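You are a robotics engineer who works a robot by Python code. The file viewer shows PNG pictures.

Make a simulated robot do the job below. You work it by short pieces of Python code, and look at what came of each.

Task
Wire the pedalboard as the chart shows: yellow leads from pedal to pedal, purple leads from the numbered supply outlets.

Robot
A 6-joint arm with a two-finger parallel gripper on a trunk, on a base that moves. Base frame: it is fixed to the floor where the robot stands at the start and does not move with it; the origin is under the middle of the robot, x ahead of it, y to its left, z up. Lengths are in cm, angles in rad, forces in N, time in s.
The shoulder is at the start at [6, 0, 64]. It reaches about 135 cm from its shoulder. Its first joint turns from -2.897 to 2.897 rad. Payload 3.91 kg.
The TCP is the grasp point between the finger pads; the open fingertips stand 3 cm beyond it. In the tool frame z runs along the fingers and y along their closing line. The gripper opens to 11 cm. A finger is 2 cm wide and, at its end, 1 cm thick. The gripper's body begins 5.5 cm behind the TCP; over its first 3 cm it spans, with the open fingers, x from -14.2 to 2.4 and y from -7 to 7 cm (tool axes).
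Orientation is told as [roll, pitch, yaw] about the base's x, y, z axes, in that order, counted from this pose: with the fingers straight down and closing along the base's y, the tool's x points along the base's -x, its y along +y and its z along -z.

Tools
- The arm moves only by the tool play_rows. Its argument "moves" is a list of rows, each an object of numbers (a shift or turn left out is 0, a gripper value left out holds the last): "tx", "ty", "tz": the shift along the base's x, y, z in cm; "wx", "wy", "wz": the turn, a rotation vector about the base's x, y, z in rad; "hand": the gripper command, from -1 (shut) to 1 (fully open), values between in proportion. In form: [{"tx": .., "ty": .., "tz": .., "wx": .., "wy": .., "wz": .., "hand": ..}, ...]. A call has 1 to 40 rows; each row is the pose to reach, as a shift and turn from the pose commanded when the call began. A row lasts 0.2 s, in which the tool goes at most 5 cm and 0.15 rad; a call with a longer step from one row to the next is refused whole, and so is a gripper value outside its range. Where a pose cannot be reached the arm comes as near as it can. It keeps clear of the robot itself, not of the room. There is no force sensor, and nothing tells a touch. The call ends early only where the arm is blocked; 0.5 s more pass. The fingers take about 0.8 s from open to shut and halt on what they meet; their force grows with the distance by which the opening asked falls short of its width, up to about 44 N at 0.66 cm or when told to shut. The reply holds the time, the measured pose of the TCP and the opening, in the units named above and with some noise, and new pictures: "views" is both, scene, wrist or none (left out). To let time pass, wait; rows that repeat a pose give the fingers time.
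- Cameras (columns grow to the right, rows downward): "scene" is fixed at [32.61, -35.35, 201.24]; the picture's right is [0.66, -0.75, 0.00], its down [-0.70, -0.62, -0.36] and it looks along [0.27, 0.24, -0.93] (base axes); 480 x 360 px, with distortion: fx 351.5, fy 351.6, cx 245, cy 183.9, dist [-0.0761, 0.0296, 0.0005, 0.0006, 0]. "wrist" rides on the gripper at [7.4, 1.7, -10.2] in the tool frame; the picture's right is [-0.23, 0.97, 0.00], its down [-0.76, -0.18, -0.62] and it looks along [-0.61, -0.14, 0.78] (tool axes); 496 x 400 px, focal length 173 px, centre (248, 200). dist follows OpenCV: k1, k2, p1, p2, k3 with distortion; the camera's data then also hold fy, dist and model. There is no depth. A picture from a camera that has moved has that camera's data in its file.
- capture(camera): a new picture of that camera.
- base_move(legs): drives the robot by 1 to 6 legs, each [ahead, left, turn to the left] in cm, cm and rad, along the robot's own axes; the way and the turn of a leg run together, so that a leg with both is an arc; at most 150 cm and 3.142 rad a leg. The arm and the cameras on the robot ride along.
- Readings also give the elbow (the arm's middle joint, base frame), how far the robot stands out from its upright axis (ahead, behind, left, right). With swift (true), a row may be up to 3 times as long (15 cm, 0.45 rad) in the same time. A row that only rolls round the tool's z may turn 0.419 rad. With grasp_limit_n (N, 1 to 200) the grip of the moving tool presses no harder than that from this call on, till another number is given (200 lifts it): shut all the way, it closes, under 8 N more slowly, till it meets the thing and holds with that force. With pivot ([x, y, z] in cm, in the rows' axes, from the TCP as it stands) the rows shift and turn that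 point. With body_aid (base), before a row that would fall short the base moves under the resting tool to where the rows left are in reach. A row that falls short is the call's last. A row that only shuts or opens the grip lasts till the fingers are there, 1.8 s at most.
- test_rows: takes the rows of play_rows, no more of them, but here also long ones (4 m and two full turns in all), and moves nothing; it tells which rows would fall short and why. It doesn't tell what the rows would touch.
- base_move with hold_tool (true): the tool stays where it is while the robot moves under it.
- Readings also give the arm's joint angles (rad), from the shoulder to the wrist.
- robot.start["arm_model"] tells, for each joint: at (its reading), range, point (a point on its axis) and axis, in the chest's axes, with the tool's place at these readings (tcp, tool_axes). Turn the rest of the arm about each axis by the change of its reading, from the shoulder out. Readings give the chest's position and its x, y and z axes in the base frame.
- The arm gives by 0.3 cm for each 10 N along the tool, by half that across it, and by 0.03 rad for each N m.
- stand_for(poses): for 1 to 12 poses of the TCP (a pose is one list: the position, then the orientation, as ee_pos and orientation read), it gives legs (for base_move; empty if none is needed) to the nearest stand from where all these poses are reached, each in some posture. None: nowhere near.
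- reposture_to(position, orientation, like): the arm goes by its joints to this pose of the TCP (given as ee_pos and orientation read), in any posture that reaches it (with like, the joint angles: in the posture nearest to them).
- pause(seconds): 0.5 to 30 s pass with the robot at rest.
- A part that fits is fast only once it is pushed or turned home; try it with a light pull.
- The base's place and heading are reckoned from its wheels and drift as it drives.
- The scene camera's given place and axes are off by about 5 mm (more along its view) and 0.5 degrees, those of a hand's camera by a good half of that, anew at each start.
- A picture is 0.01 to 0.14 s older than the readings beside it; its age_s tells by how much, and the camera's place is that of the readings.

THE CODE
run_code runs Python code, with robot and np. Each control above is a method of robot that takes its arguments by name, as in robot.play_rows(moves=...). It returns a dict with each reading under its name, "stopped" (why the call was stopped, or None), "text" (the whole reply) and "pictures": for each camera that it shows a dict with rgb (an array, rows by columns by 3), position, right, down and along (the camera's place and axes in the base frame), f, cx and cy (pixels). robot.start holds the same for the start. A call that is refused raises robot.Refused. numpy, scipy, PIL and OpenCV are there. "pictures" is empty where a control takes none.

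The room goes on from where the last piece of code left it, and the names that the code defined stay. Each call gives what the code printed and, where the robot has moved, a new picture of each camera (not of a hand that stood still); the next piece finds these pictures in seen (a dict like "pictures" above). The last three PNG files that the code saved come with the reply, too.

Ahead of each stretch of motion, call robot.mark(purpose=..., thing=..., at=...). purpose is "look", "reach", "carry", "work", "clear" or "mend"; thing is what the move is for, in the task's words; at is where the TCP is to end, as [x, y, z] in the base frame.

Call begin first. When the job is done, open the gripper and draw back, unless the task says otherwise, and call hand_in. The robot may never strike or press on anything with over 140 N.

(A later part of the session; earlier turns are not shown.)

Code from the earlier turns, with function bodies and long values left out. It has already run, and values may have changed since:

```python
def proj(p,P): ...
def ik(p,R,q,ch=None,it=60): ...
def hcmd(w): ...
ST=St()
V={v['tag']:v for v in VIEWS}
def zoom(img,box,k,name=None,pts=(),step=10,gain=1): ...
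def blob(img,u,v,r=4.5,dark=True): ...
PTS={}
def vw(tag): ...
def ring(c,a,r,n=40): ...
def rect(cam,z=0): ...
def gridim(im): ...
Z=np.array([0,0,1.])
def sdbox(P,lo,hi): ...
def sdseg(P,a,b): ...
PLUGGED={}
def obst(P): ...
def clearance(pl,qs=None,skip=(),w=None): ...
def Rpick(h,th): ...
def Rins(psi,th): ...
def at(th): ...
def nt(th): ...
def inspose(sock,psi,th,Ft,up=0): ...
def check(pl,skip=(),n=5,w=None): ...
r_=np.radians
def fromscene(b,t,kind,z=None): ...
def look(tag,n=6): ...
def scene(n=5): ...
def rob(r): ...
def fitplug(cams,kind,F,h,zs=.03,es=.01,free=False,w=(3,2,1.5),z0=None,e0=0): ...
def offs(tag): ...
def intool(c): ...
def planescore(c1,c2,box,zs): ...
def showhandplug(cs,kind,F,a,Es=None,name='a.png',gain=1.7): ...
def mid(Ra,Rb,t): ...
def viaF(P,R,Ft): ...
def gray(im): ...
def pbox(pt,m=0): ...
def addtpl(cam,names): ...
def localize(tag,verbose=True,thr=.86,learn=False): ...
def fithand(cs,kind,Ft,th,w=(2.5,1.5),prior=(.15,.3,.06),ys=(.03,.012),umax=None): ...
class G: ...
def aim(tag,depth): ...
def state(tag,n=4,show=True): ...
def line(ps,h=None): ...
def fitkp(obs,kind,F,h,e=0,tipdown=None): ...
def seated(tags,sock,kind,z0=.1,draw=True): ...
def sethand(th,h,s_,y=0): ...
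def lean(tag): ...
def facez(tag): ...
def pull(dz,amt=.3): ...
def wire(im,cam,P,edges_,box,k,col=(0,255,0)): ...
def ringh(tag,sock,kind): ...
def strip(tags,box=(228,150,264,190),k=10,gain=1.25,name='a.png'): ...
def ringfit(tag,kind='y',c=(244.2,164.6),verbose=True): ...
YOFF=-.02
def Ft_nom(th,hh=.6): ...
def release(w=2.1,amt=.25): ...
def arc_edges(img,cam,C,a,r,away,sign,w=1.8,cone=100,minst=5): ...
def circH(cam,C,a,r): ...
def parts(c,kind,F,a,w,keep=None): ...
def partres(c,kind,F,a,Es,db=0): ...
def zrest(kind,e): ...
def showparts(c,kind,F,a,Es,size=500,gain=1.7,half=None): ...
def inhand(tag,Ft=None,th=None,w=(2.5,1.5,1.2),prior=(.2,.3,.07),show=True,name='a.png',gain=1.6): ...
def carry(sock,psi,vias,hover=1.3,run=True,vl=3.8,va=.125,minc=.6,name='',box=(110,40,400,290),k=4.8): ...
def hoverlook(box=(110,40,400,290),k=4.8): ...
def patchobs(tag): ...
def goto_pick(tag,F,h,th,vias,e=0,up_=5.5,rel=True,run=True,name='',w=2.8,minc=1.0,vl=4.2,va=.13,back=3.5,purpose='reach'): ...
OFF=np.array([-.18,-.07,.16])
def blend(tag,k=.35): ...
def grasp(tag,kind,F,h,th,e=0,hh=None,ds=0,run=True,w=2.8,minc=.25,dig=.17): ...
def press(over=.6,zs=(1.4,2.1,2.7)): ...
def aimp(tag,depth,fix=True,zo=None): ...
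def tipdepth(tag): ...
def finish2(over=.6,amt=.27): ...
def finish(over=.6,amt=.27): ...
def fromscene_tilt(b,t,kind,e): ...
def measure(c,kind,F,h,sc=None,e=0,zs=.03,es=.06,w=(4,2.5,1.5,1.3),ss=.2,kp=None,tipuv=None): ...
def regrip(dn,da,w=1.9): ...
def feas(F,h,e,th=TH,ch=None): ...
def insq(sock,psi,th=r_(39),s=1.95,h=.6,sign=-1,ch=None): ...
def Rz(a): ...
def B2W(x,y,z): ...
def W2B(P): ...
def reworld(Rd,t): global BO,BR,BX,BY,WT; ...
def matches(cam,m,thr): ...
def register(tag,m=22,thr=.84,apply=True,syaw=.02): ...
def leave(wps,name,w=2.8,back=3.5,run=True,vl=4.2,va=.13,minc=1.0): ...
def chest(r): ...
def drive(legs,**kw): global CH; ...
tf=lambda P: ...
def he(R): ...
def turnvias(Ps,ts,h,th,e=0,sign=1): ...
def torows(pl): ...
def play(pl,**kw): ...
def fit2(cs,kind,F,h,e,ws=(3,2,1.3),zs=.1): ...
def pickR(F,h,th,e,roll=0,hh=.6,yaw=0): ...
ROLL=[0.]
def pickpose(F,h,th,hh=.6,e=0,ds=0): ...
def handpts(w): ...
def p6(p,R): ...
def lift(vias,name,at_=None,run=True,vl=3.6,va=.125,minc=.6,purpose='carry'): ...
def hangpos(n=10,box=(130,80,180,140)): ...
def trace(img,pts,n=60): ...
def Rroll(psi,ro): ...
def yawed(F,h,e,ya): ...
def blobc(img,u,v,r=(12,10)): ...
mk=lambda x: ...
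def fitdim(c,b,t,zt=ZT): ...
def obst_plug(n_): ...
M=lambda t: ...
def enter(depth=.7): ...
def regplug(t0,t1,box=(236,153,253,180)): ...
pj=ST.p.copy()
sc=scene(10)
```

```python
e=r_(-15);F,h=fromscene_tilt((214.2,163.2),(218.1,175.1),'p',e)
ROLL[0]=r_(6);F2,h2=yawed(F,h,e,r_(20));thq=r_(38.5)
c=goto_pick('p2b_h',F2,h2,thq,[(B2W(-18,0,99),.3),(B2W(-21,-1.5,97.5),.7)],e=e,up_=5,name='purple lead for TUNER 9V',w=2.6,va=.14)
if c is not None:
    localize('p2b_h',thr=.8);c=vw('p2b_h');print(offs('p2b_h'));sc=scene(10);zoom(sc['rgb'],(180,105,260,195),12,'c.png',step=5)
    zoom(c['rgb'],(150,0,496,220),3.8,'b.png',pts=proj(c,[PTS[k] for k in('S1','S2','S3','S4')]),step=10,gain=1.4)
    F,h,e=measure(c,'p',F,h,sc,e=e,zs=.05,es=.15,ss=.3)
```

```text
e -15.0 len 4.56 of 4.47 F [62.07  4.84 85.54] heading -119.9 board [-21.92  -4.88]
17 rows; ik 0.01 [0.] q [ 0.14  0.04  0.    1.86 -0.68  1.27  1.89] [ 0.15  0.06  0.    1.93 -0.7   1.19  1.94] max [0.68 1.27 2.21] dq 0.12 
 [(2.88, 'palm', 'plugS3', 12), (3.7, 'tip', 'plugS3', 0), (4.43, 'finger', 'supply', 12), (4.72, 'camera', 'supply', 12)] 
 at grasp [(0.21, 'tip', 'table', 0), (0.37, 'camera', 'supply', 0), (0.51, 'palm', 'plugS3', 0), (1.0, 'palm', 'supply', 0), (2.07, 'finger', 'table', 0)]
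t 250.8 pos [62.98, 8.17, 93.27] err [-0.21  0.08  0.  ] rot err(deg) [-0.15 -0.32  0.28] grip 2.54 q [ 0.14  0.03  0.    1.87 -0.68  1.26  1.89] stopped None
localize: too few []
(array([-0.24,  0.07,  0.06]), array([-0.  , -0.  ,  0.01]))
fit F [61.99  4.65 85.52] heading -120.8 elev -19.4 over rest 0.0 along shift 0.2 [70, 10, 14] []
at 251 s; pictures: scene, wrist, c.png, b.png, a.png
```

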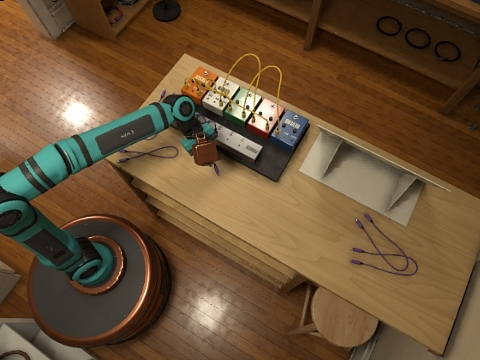

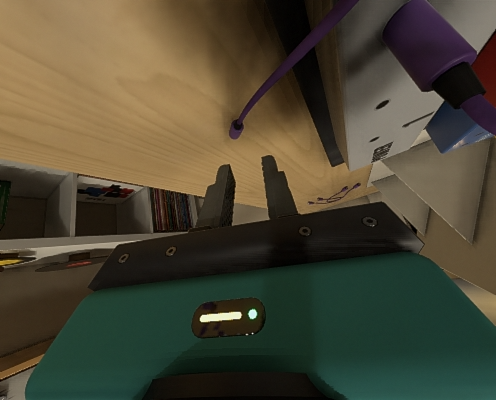

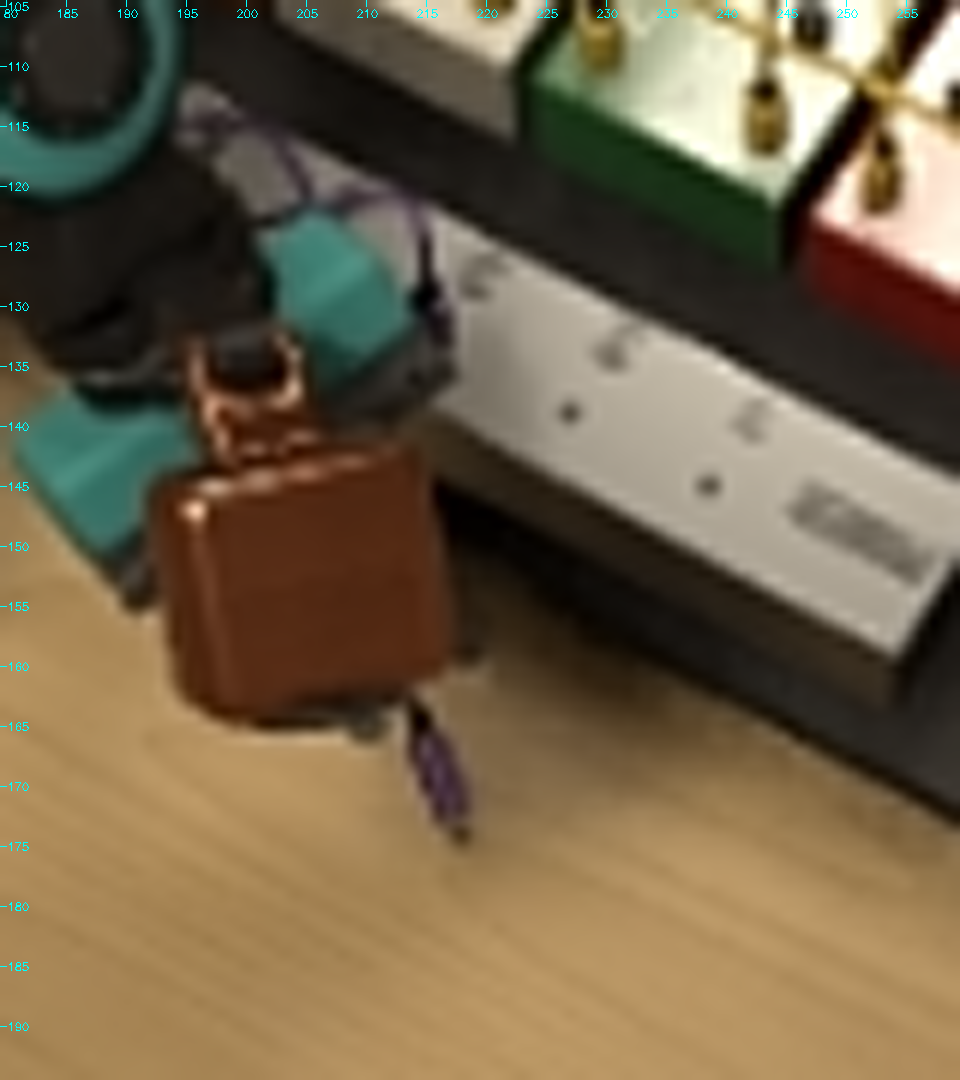

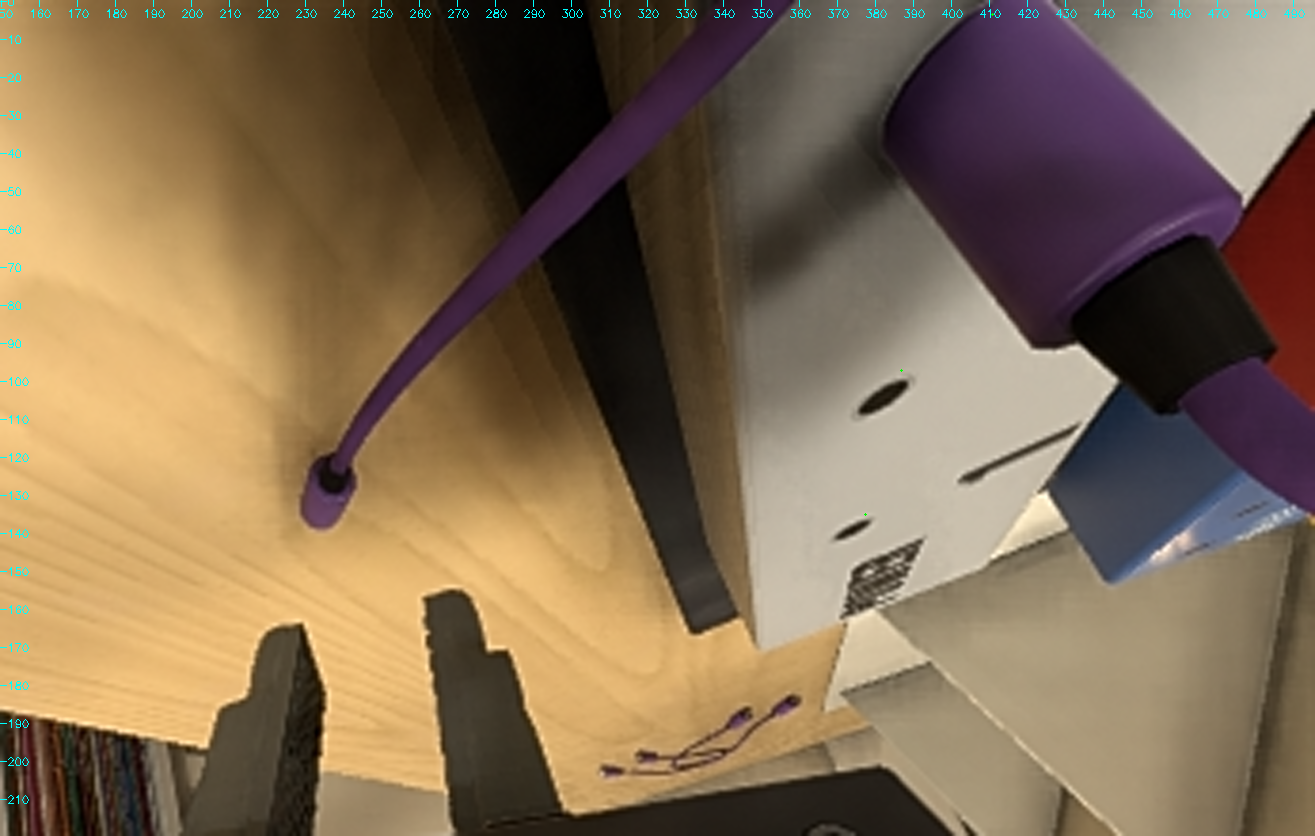

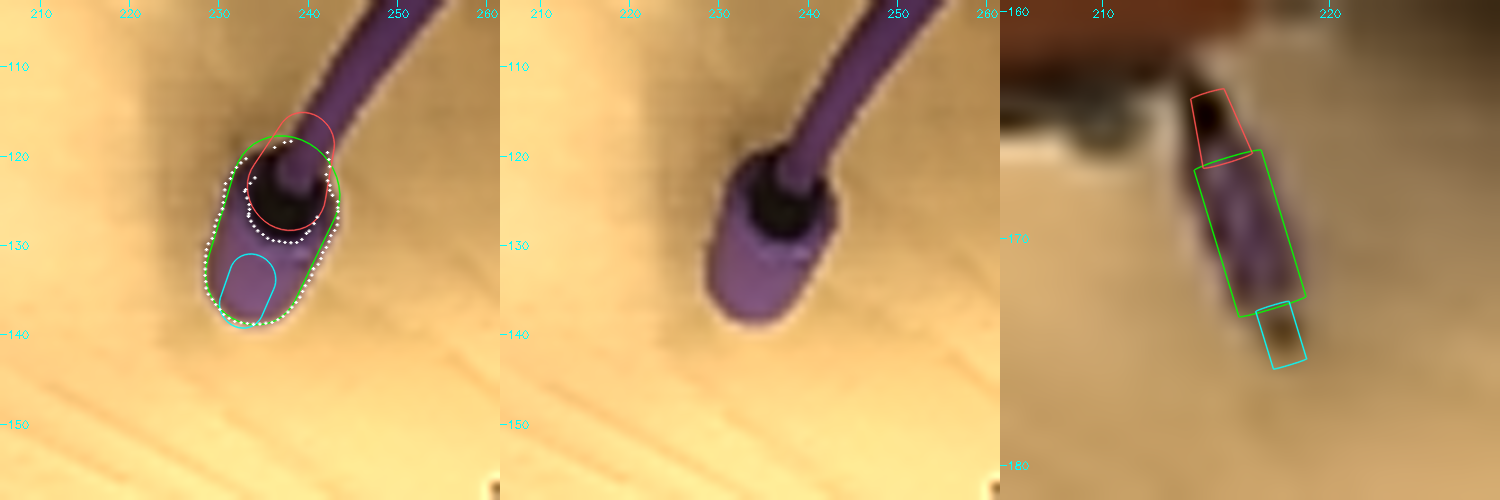

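```python
c=blend('p2b_h');F,h,e=measure(c,'p',F,h,sc,e=r_(-26),zs=.05,es=.15,ss=.3,w=(1.8,1.5,1.3,1.2))
bias=np.array([.25,.3,-.18])
for th,ro,ya in((38,0,0),(38,0,8),(38,0,14),(38,6,8),(38,6,14)):
    ROLL[0]=r_(ro);F2,h2=yawed(F,h,e,r_(ya));p,R=pickpose(F2,h2,r_(th),.8,e);print(th,ro,ya,[c_[:3] for c_ in clearance([(p+bias,R,hcmd(2.4))],[ik(p,R,ST.q)[0]])[:5]])
```

```text
fit F [62.    4.53 85.54] heading -119.5 elev -22.5 over rest 0.01 along shift 0.1 [65, 19, 14] []
38 0 0 [(0.32, 'tip', 'table'), (0.81, 'camera', 'plugS3'), (0.97, 'palm', 'supply'), (1.15, 'camera', 'supply'), (2.41, 'finger', 'table')]
38 0 8 [(0.32, 'tip', 'table'), (0.97, 'palm', 'supply'), (1.15, 'camera', 'supply'), (2.22, 'camera', 'plugS3'), (2.41, 'finger', 'table')]
38 0 14 [(0.32, 'tip', 'table'), (0.97, 'palm', 'supply'), (1.16, 'camera', 'supply'), (1.82, 'palm', 'plugS3'), (2.41, 'finger', 'table')]
38 6 8 [(0.11, 'tip', 'table'), (1.31, 'camera', 'supply'), (1.54, 'palm', 'supply'), (2.14, 'finger', 'table'), (2.38, 'camera', 'plugS3')]
38 6 14 [(0.11, 'tip', 'table'), (1.35, 'camera', 'supply'), (1.54, 'palm', 'supply'), (2.11, 'palm', 'plugS3'), (2.14, 'finger', 'table')]
at 251 s; pictures: a.png
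```

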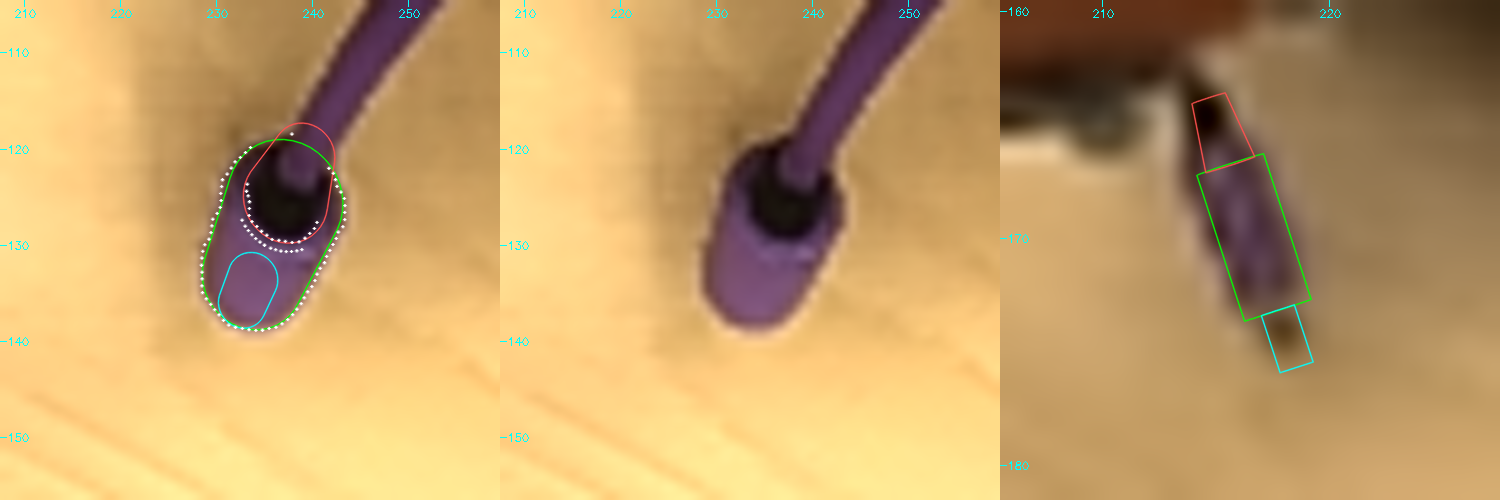

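```python
ROLL[0]=r_(4);F2,h2=yawed(F,h,e,r_(7))
c=grasp('p2b_h','p',F2,h2,r_(37.5),e,hh=.8,w=2.4,ds=0.0);ROLL[0]=0
```

```text
h 0.8 offset [-0.2  -0.02  0.12] [(0.36, 'tip', 'table', 3), (1.33, 'camera', 'supply', 3), (1.48, 'palm', 'supply', 3), (2.02, 'camera', 'plugS3', 3), (2.4, 'finger', 'table', 3)]
t 252.4 pos [63.11, 7.05, 88.76] err [-0.16  0.11  0.29] rot err(deg) [ 0.12 -0.2   0.39] grip 1.06 q [ 0.19  0.09  0.    1.86 -0.54  1.29  1.99] stopped None
actual-cmd [-0.16  0.13  0.31]
p2b_hc in hand: theta 37.3 h 0.632 s 1.791 tip [-1.16 -0.02  4.8 ] [48, 22, 15]
at 252 s; pictures: scene, wrist, a.png
```

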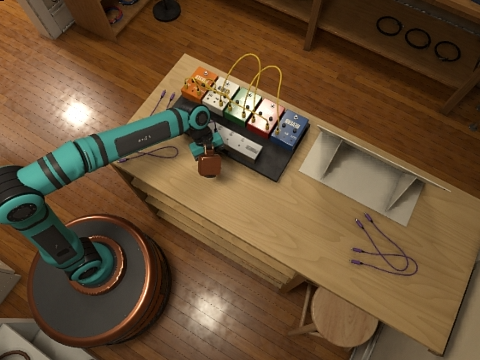

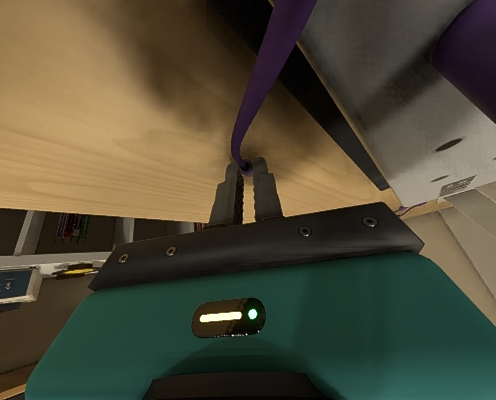

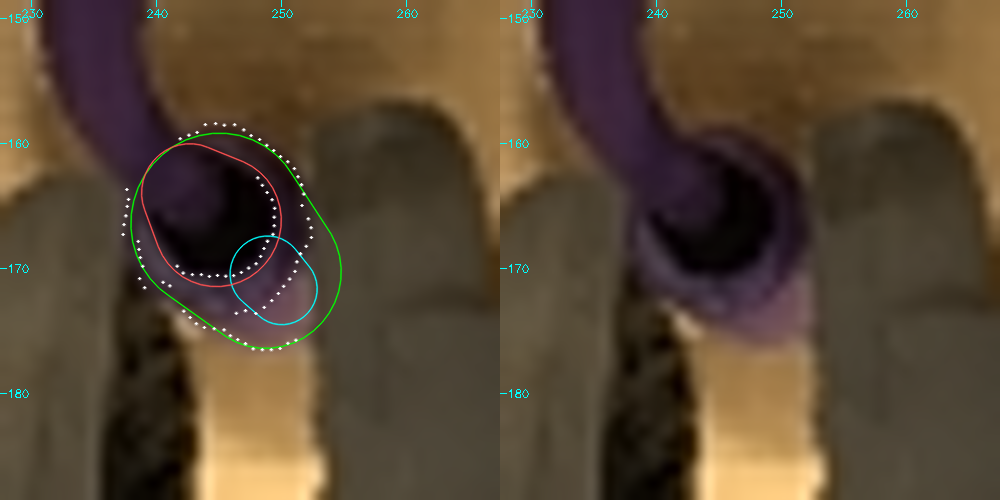

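```python
sethand(37.3,.63,1.79,YOFF);OFFI=np.array([-.22,.05,.05])
Fn=ST.p+OFF+ST.R@G.Ft
vias=[(Fn+[-.2,0,2.2],0.),(Fn+[0,1.5,9],.15),(B2W(-16,4,104.5),.6),(B2W(-8.5,9,105),.95),(B2W(-3.5,9.8,96.5),1.)]
carry('Tu9',r_(19),vias,name='purple plug into TUNER 9V',vl=3.4,hover=1.2,box=(130,50,330,200),k=6.5)
```

```text
18 rows; ik 0.02 [0.] q [0.16 0.09 0.   1.74 0.42 0.77 2.43] [0.16 0.09 0.   1.77 0.44 0.74 2.41] max [0.54 1.43 2.46] dq 0.09 
 [(0.53, 'tip', 'plugTuO', 16), (1.92, 'finger', 'plugTuO', 16), (2.7, 'tip', 'pedals', 16), (3.22, 'housing', 'supply', 16)] plug (1.17, 'pedals') 
 seated [(0.23, 'tip', 'plugTuO', 0), (0.32, 'finger', 'plugTuO', 0), (0.6, 'tip', 'pedals', 0), (2.18, 'housing', 'supply', 0), (2.22, 'tip', 'knobs', 0)]
NOT RUN every row is in reach
at 252 s; pictures: scene, wrist
```

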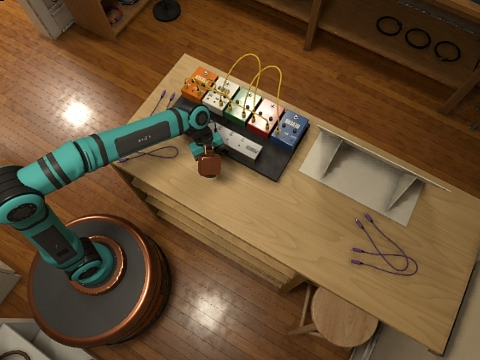

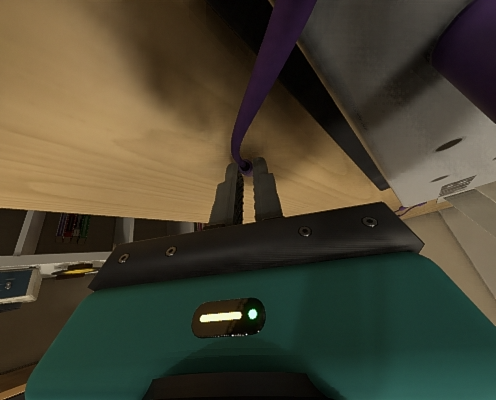

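```python
carry('Tu9',r_(17),vias,name='purple plug into TUNER 9V',vl=3.4,hover=1.2,minc=.4,box=(130,50,330,200),k=6.5)
```

```text
18 rows; ik 0.02 [0.] q [0.15 0.09 0.   1.74 0.39 0.75 2.49] [0.15 0.09 0.   1.78 0.41 0.72 2.46] max [0.54 1.42 2.51] dq 0.09 
 [(0.58, 'tip', 'plugTuO', 16), (1.99, 'finger', 'plugTuO', 16), (2.7, 'tip', 'pedals', 16), (3.26, 'tip', 'knobs', 16)] plug (1.17, 'pedals') 
 seated [(0.21, 'tip', 'plugTuO', 0), (0.37, 'finger', 'plugTuO', 0), (0.6, 'tip', 'pedals', 0), (2.26, 'housing', 'supply', 0), (2.28, 'tip', 'knobs', 0)]
t 256.7 pos [79.07, 22.66, 97.23] err [-0.15 -0.01  0.22] rot err(deg) [-0.44 -0.13  0.05] grip 1.06 q [0.15 0.07 0.   1.74 0.38 0.75 2.49] stopped None
loc Tu9_i 4 pts, median err 0.08 corr [ 0.08  0.03 -0.03] [ 0.03 -0.11 -0.04] actual-cmd [-0.13  0.07  0.17] [-0.39 -0.27 -0.01]
Tu9_i in hand: theta 35.8 h 0.595 s 1.917 tip [-1.16 -0.02  4.98] [41, 21, 15]
at 257 s; pictures: scene, wrist, a.png, b.png, c.png
```

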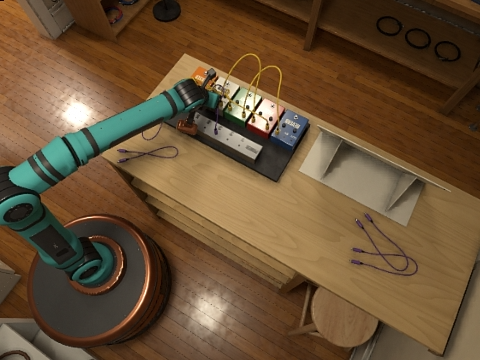

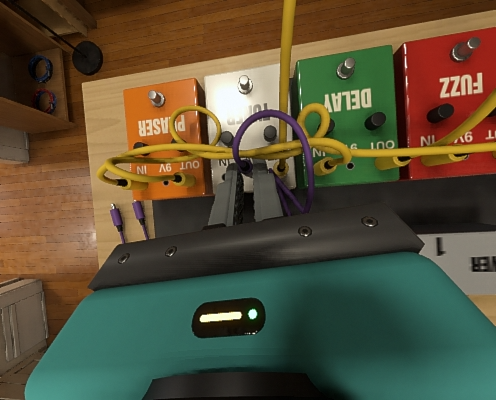

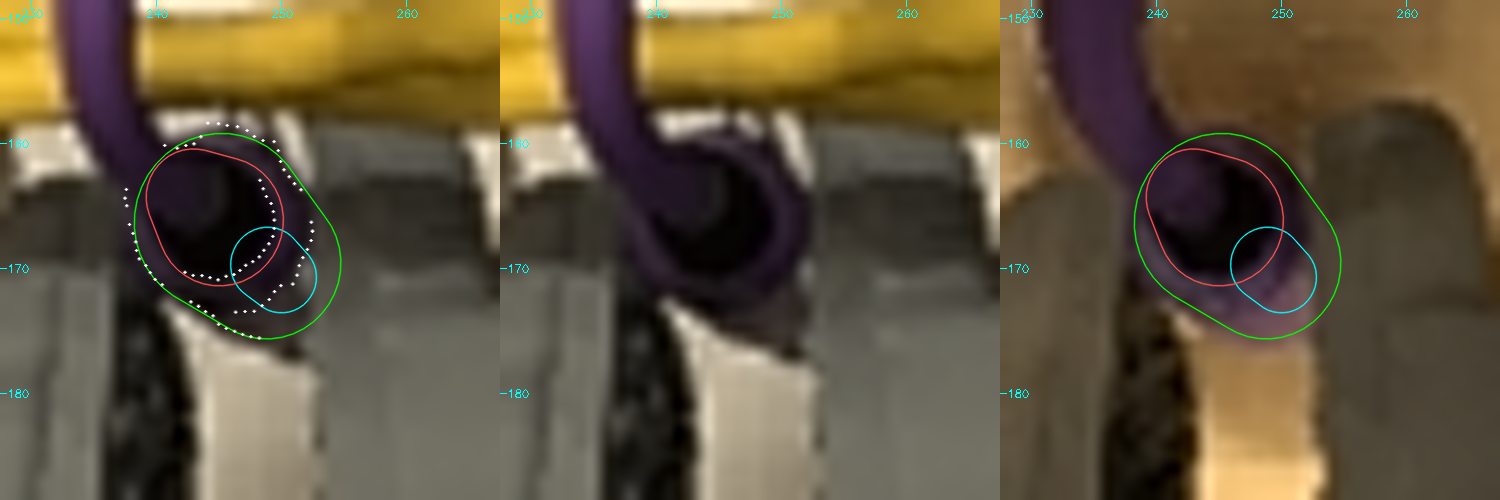

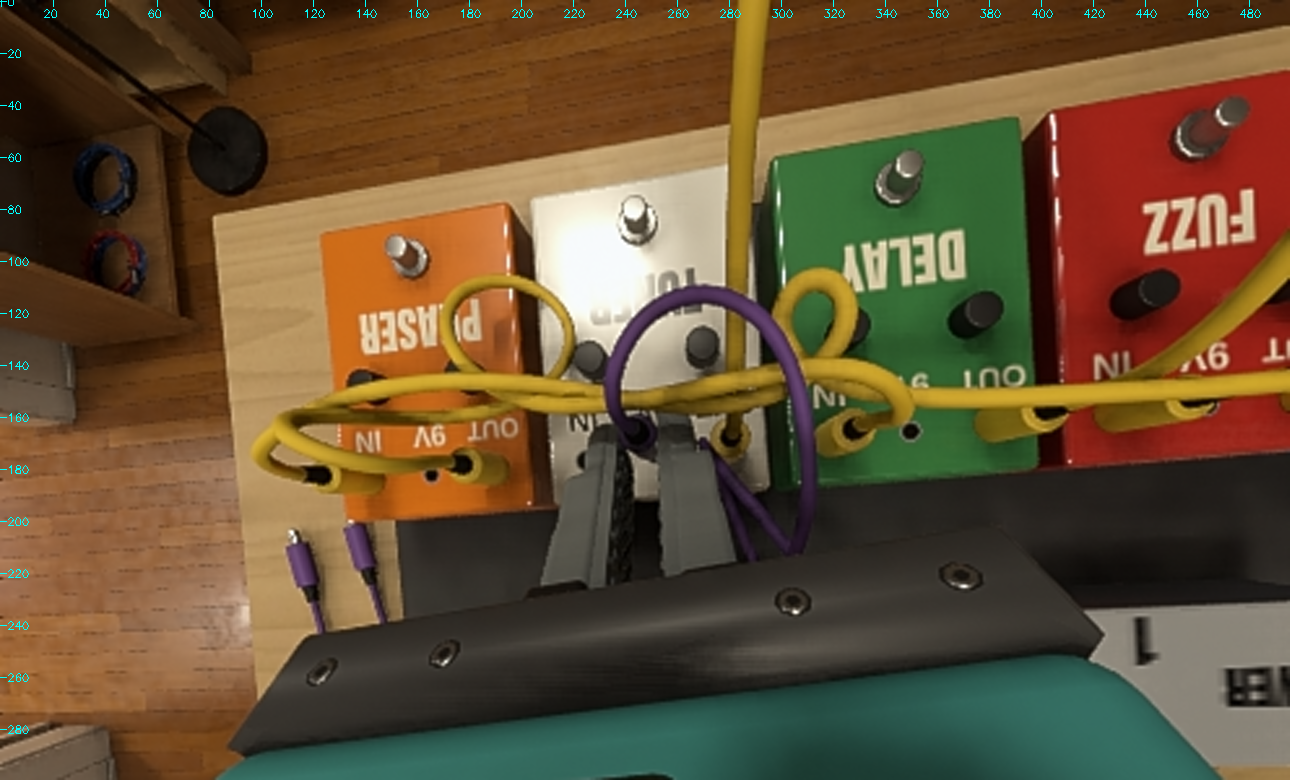

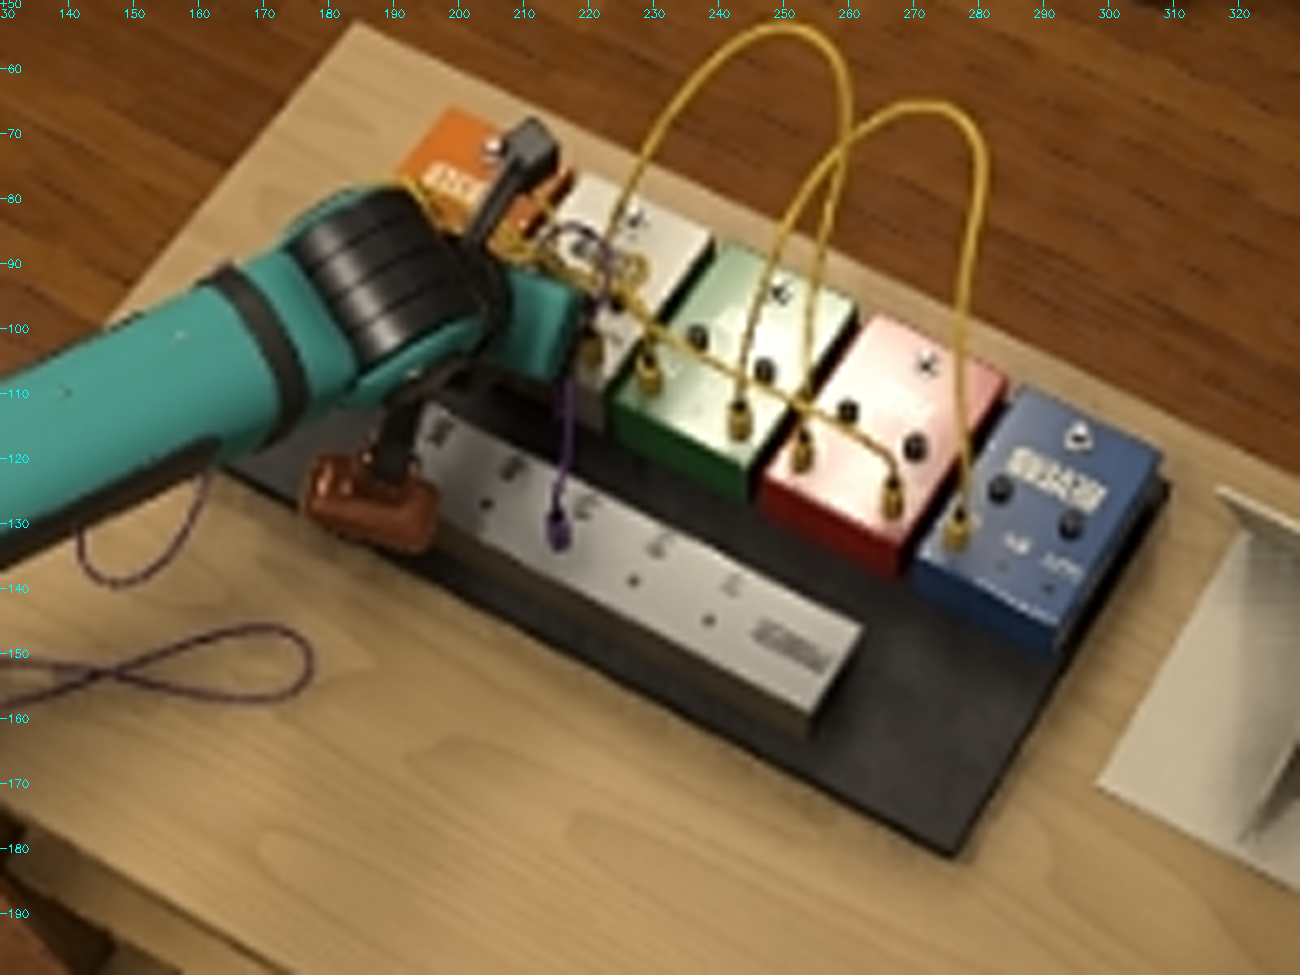

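```python
c=vw('Tu9_i');pts=proj(c,np.vstack([ring(PTS[k],Z,.3,10) for k in('Ph9','TuI','Tu9','De9','Fu9')]))
zoom(c['rgb'],(150,130,370,225),6.5,'a.png',pts=pts,step=10,gain=1.2)
for k in('Ph9','De9'):
    u=proj(c,PTS[k])[0];print(k,u,blob(c['rgb'],*u,4))
print([ (m[0],(m[2]-proj(c,m[1])[0]).round(2),round(float(m[3]),2)) for m in matches(c,5,.7)])
zoom(c['rgb'],(232,150,272,190),24,'b.png',pts=pts,step=5,gain=1.8)
```

```text
Ph9 [165.5  182.07] (np.float64(165.54831969805662), np.float64(182.46500897373522))
De9 [349.57 165.47] (np.float64(349.7842477090202), np.float64(165.44110761200324))
[('Ph9', array([-0.02,  0.14]), 0.78), ('Ph9t', array([0.01, 0.22]), 0.83), ('Phn1', array([-0.27, -1.1 ]), 0.73), ('Den1', array([ 0.01, -0.01]), 0.92), ('Den2', array([-0.03,  0.  ]), 1.0), ('Fu9t', array([-0.32, -0.11]), 0.7), ('Fun1', array([-0.31,  0.04]), 0.99), ('S1t', array([ 0.06, -0.  ]), 1.0)]
at 257 s; pictures: a.png, b.png
```

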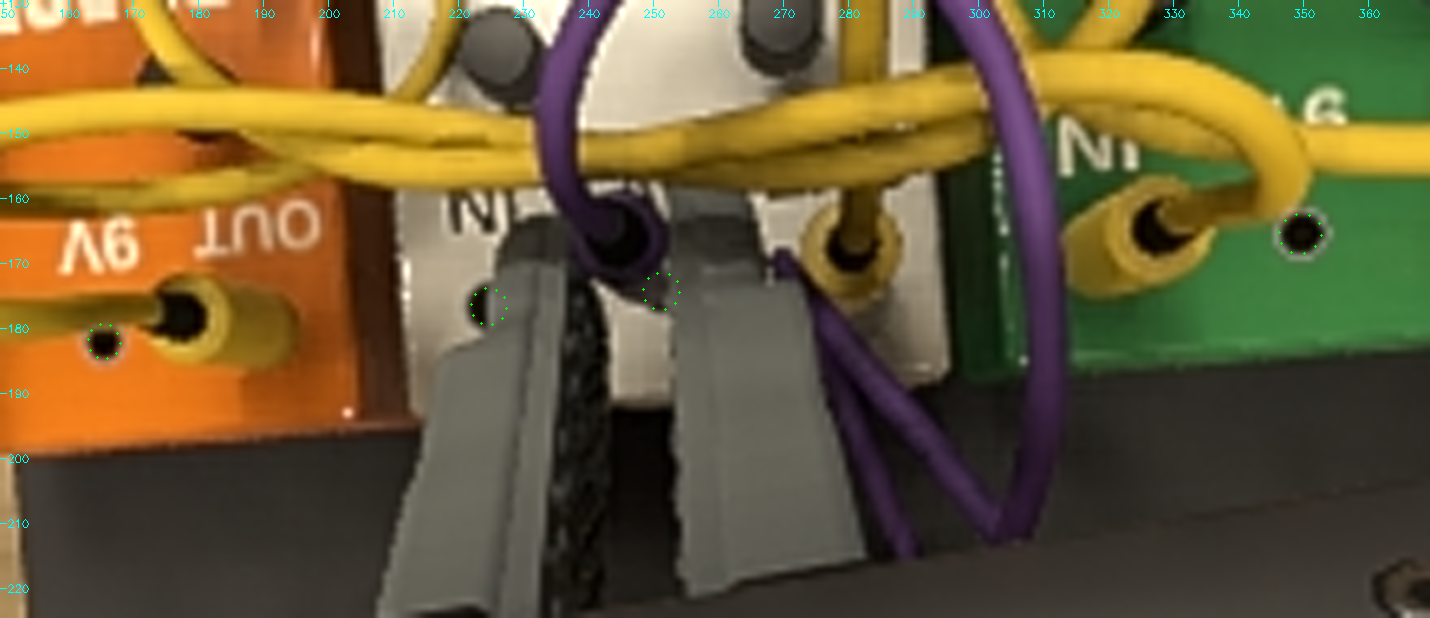

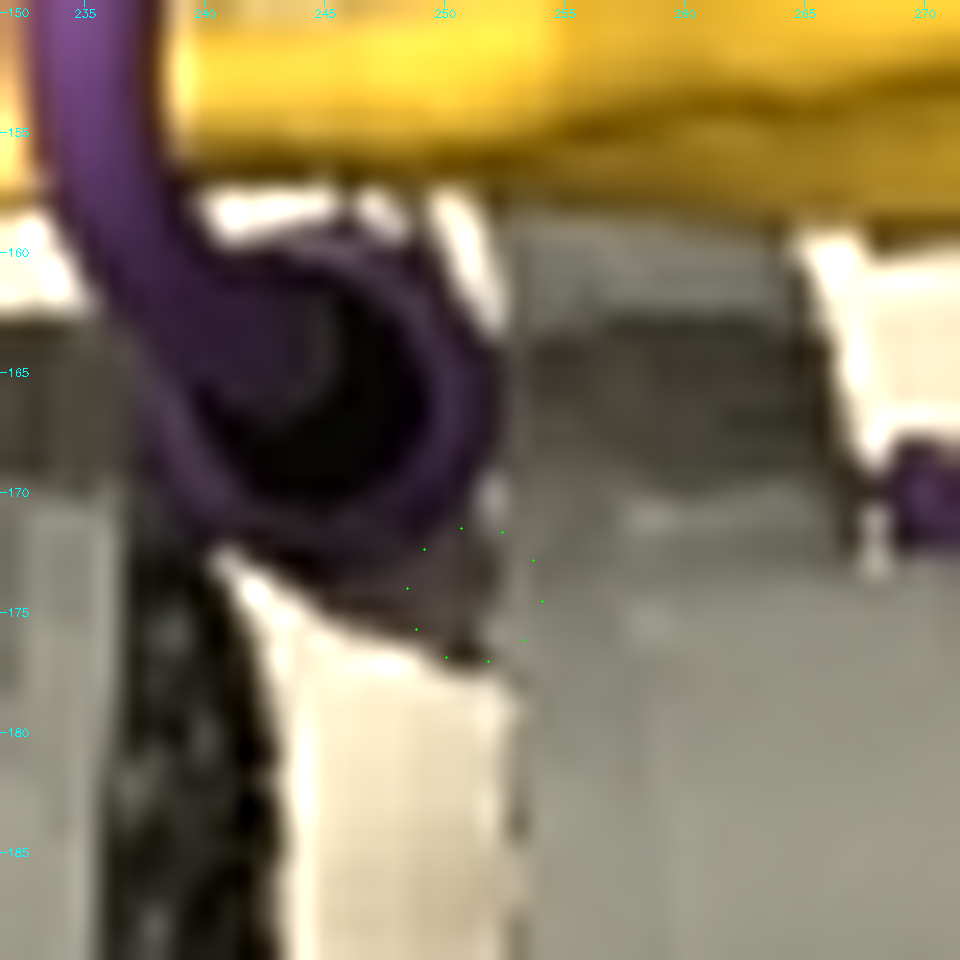

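```python
import inspect
c=vw('Tu9_i')
zoom(c['rgb'],(0,0,496,300),2.6,'b.png',step=20)
sc=scene();zoom(sc['rgb'],(90,40,400,290),4.5,'c.png')
```

```text
at 257 s; pictures: b.png, c.png
```

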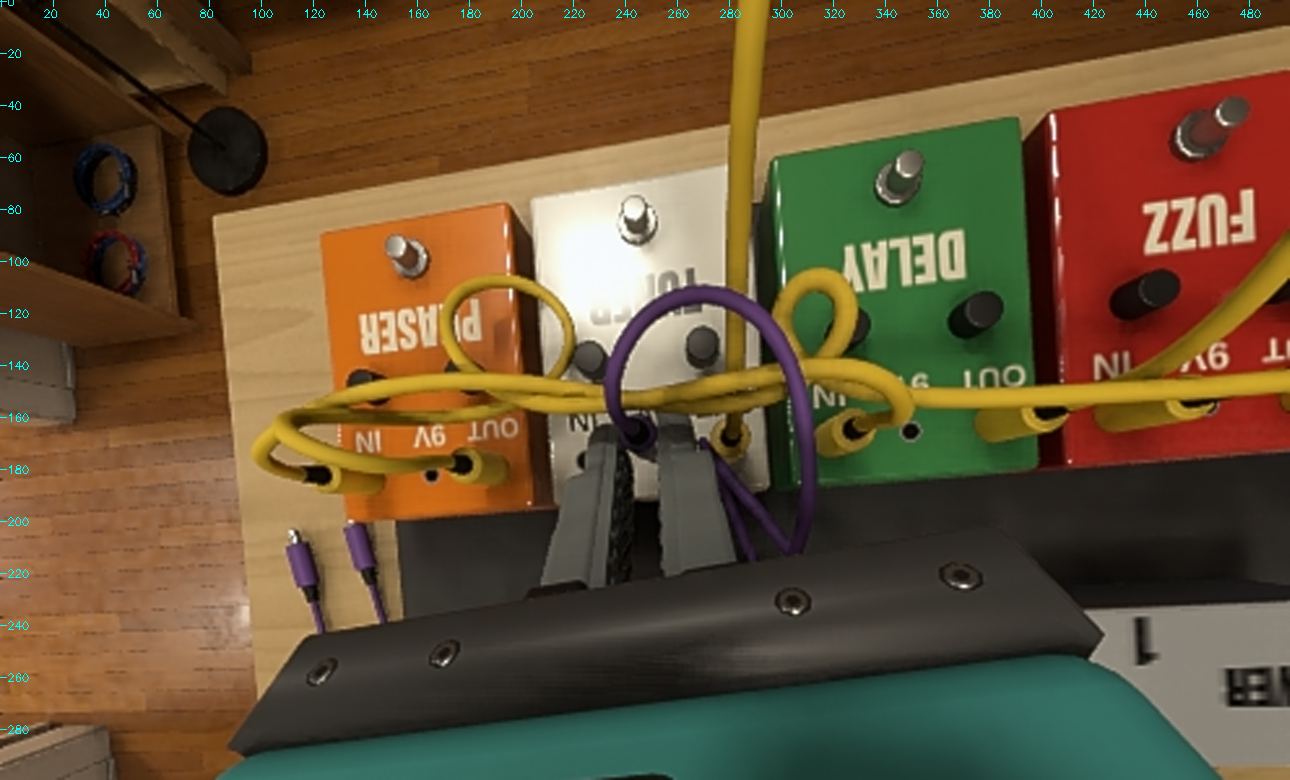

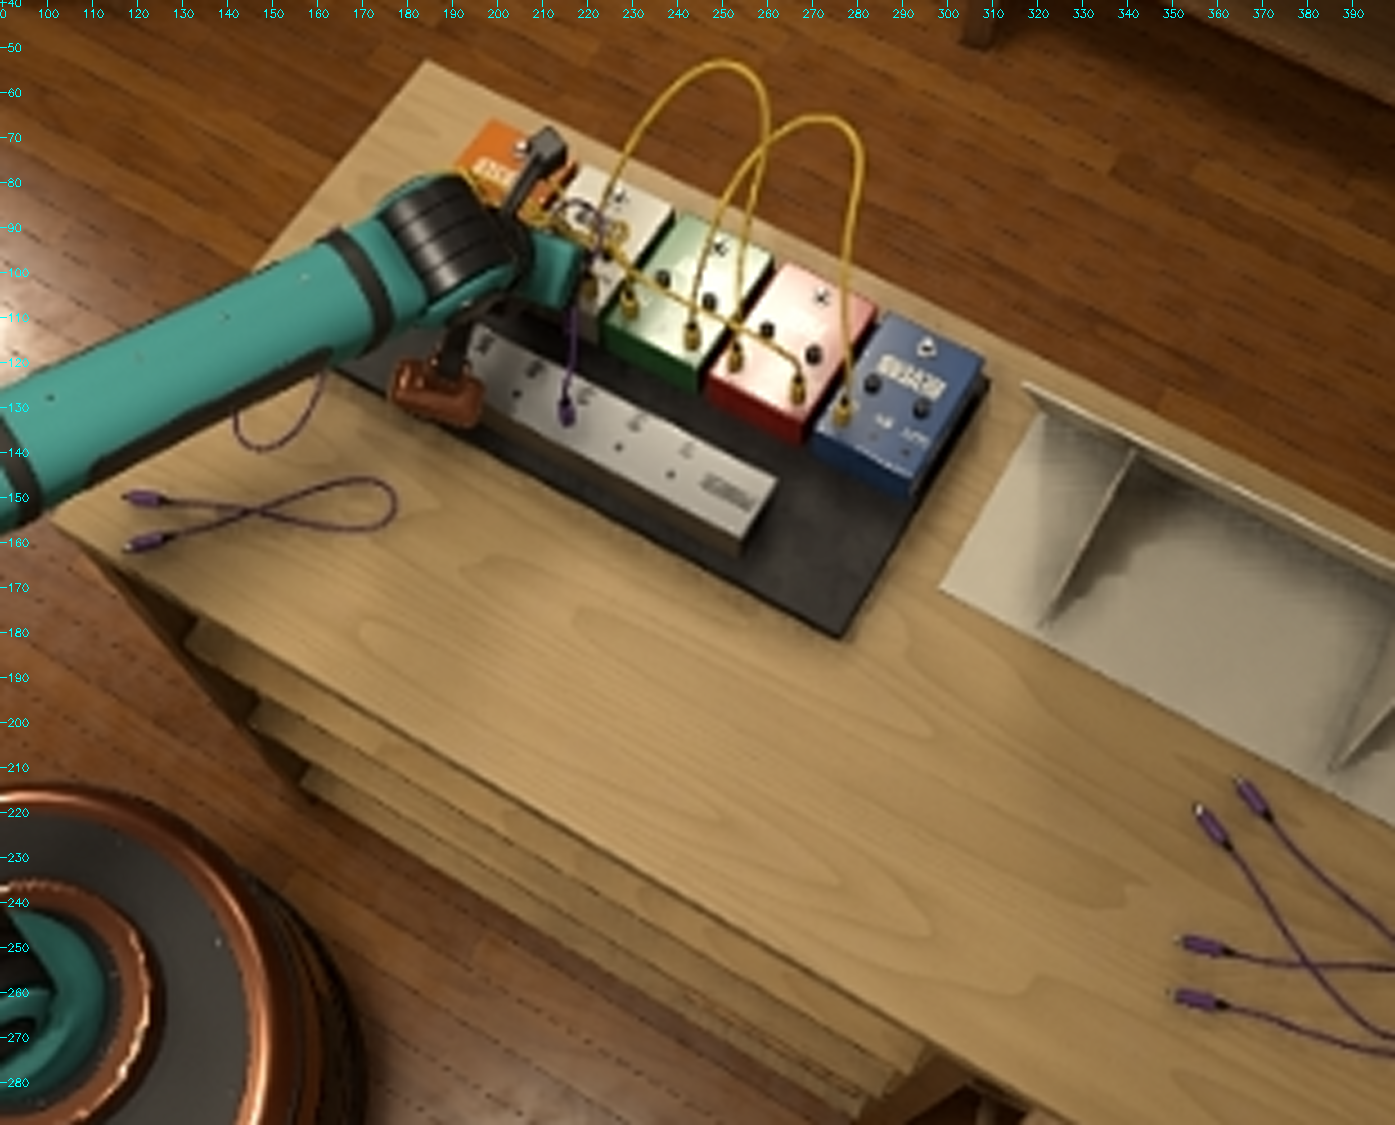

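```python
sethand(36.6,.615,1.83,YOFF)
dz=enter(.5)
print(regplug('Tu9_i','Tu9_j'))
c=vw('Tu9_j');zoom(c['rgb'],(180,100,330,230),8,'b.png',step=10)
print(ST.last['text'])
```

```text
tip-socket at hover [0.16 0.   1.28]
t 258.0 pos [79.11, 22.72, 95.57] err [-0.03  0.07  0.26] rot err(deg) [-0.7  -0.5  -0.05] grip 1.06 q [0.15 0.08 0.   1.76 0.38 0.73 2.48] stopped None
loc Tu9_j 5 pts, median err 0.11 corr [-0.03 -0.03  0.05] [-0.01 -0.12 -0.04] actual-cmd [-0.1   0.1   0.35] [-0.64 -0.65 -0.12]
Tu9_j tip-socket [ 0.07  0.01 -0.26] face over top 0.69
held back by 0.23
[[-0.39 -0.08]
 [-0.26 -0.56]]
clock: 258.0
ee_pos: [79.11, 22.72, 95.57]
orientation: [0.008, 0.641, -2.841]
grip_width: 1.06
joint angles: [0.147, 0.082, 0.0, 1.763, 0.384, 0.735, 2.485]
elbow: [13.49, 27.08, 122.72]
joints allow a turn about the tool's z of: [0.524, -5.411]
robot x, y, heading: [-1.83, 28.41, 0.003]
stands out: [83.7, 30.5, 30.5, 30.5]
chest position: [4.37, 28.44, 63.96]
chest axes: [[1.0, 0.0011, -0.0031], [-0.0011, 1.0, 0.0005], [0.0031, -0.0005, 1.0]]
at 258 s; pictures: scene, wrist, b.png
```

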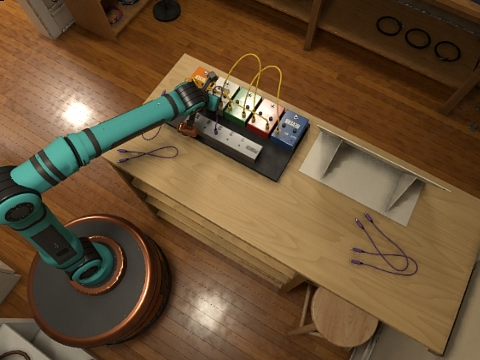

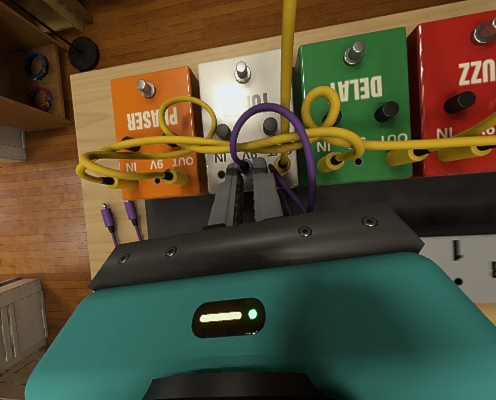

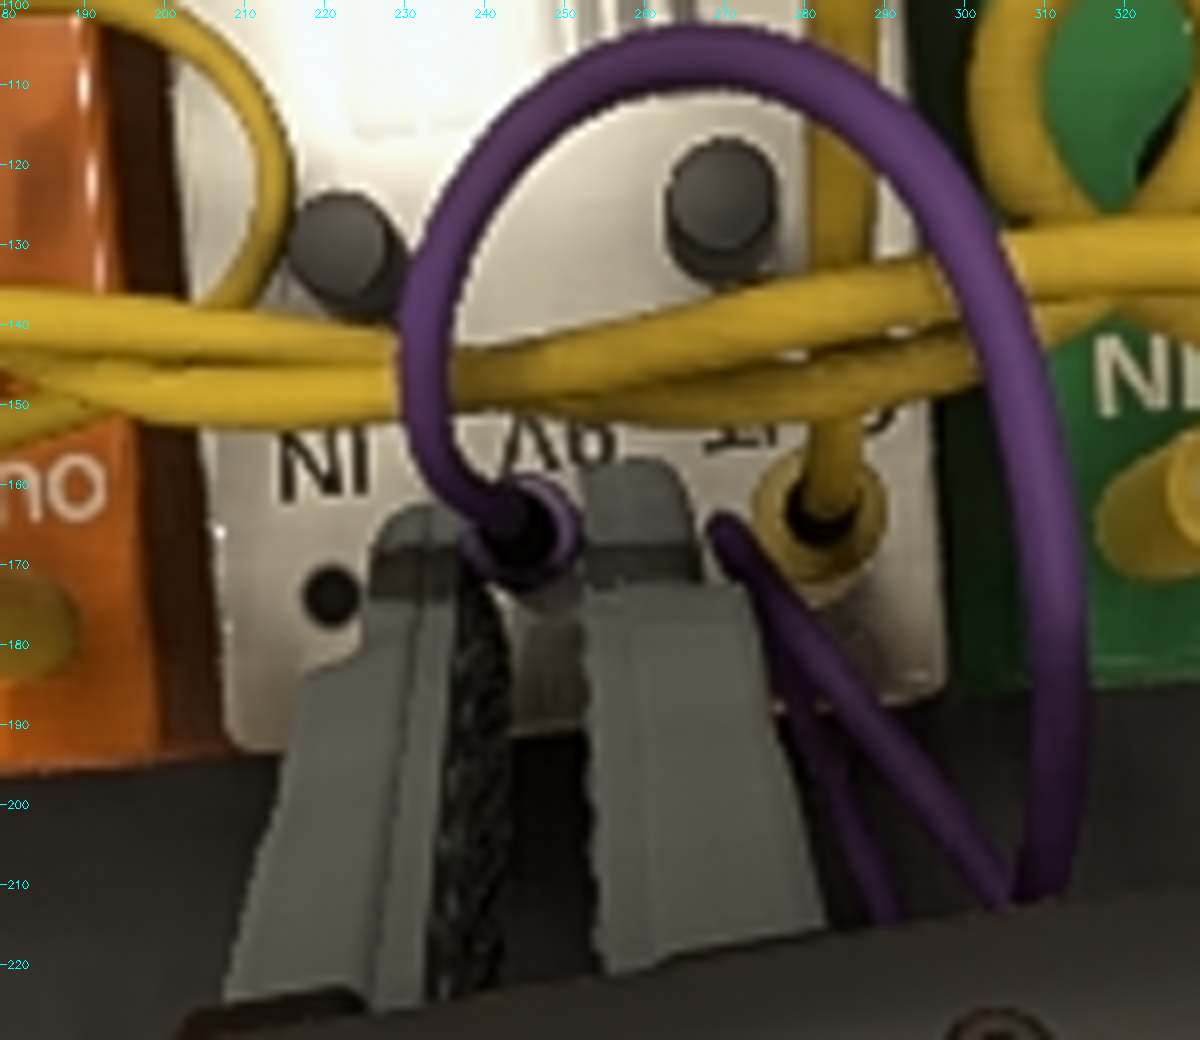

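```python
for t in V:
    if t.endswith(('_i','_j','_k','_m')):
        o,r=offs(t);print(t,o.round(2),np.degrees(r).round(2))
print(G.fit,G.fit2,G.Ft,np.degrees(G.th))
p,R=V['Tu9_j']['tp']
print(clearance([(p,R,hcmd(1.1))],w=1.1)[:8])
sc=scene();zoom(sc['rgb'],(170,60,260,150),12,'c.png',step=10)
F_,t_,_=inhand('Tu9_j',prior=(.15,.3,.03),gain=1.5)
```

```text
y3a_i [-0.35 -0.29  0.14] [ 0.09  0.08 -0.04]
y3a_j [-0.41 -0.27  0.11] [-0.31  0.1  -0.24]
y3a_k [-0.44 -0.29  0.89] [-0.08 -0.69 -0.29]
y3a_m [-0.37 -0.28 -0.01] [-0.22 -0.15 -0.25]
DeO_i [-0.35 -0.1   0.06] [-0.03  0.25  0.05]
DeO_j [-0.38 -0.1   0.1 ] [-0.1   0.4  -0.01]
DeO_k [-0.41 -0.18  1.4 ] [-0.61  3.27 -0.02]
DeO_m [-0.43 -0.18 -0.22] [-0.57  3.03 -0.07]
FuI_i [-0.27 -0.06 -0.  ] [0.03 0.   0.05]
FuI_j [-0.26 -0.07  0.15] [0.04 0.08 0.04]
FuI_k [-0.33 -0.11  0.75] [ 0.19 -0.92  0.  ]
FuI_m [-0.27 -0.1  -0.13] [ 0.04 -0.25 -0.01]
TuO_i [-0.37 -0.07 -0.06] [-0.21  0.03 -0.18]
TuO_j [-0.34 -0.14  0.11] [ 0.09  0.1  -0.01]
TuO_k [-0.36 -0.15  0.71] [ 0.26 -0.37  0.06]
TuO_m [-0.31 -0.13 -0.12] [0.04 0.27 0.01]
FuO_i [-0.31  0.09 -0.1 ] [-0.35  0.1  -0.07]
FuO_j [-0.31  0.08  0.01] [-0.41 -0.05 -0.09]
FuO_k [-0.35  0.05  0.64] [-0.09 -0.54  0.01]
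FuO_m [-0.29  0.08 -0.13] [-0.35  0.18 -0.07]
PhI_i [-0.23  0.06  0.04] [-0.31  0.17 -0.32]
PhI_j [-0.19  0.03  0.07] [-0.41  0.29 -0.37]
PhI_k [-0.31  0.04  0.81] [-0.05 -0.66 -0.41]
PhI_m [-0.25  0.07 -0.12] [-0.35  0.02 -0.46]
PhO_i [-0.21  0.27  0.17] [-0.51 -0.06 -0.28]
DeI_i [-0.27  0.08  0.06] [-0.3  -0.33 -0.09]
DeI_j [-0.22  0.11  0.11] [-0.71 -0.41 -0.06]
DeI_k [-0.24  0.07  0.8 ] [-0.29 -0.41 -0.15]
DeI_m [-0.23  0.04 -0.13] [-0.32  0.31  0.03]
PhO_j [-0.24  0.22  0.22] [-0.17 -0.09 -0.24]
PhO_k [-0.29  0.22  0.77] [-0.11 -0.31 -0.15]
PhO_m [-0.21  0.2  -0.13] [-0.14  0.26 -0.16]
S3_i [-0.26  0.12 -0.03] [-0.36 -0.14 -0.22]
S3_j [-0.25  0.1   0.28] [-0.39 -0.57 -0.21]
S3_k [-0.27  0.11  0.69] [-0.44 -0.8  -0.31]
S3_m [-0.21  0.11 -0.07] [-0.47  0.14 -0.24]
Tu9_i [-0.13  0.07  0.17] [-0.39 -0.27 -0.01]
Tu9_j [-0.1   0.1   0.35] [-0.64 -0.65 -0.12]
(array([-0.59, -0.02,  4.04]), np.float64(0.6510073043727155)) (array([-0.6 , -0.02,  4.21]), np.float64(0.6251261198155985)) [-0.58 -0.02  4.1 ] 36.6
[(0.72, 'tip', 'plugTuO', 0), (1.18, 'finger', 'plugTuO', 0), (1.33, 'tip', 'pedals', 0), (2.55, 'tip', 'knobs', 0), (2.59, 'housing', 'supply', 0), (3.3, 'finger', 'pedals', 0), (4.35, 'finger', 'plugDeI', 0), (4.57, 'finger', 'plugPhO', 0)]
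Tu9_j in hand: theta 36.2 h 0.632 s 1.623 tip [-1.03 -0.02  4.7 ] [34, 23, 14]
at 258 s; pictures: c.png, a.png
```

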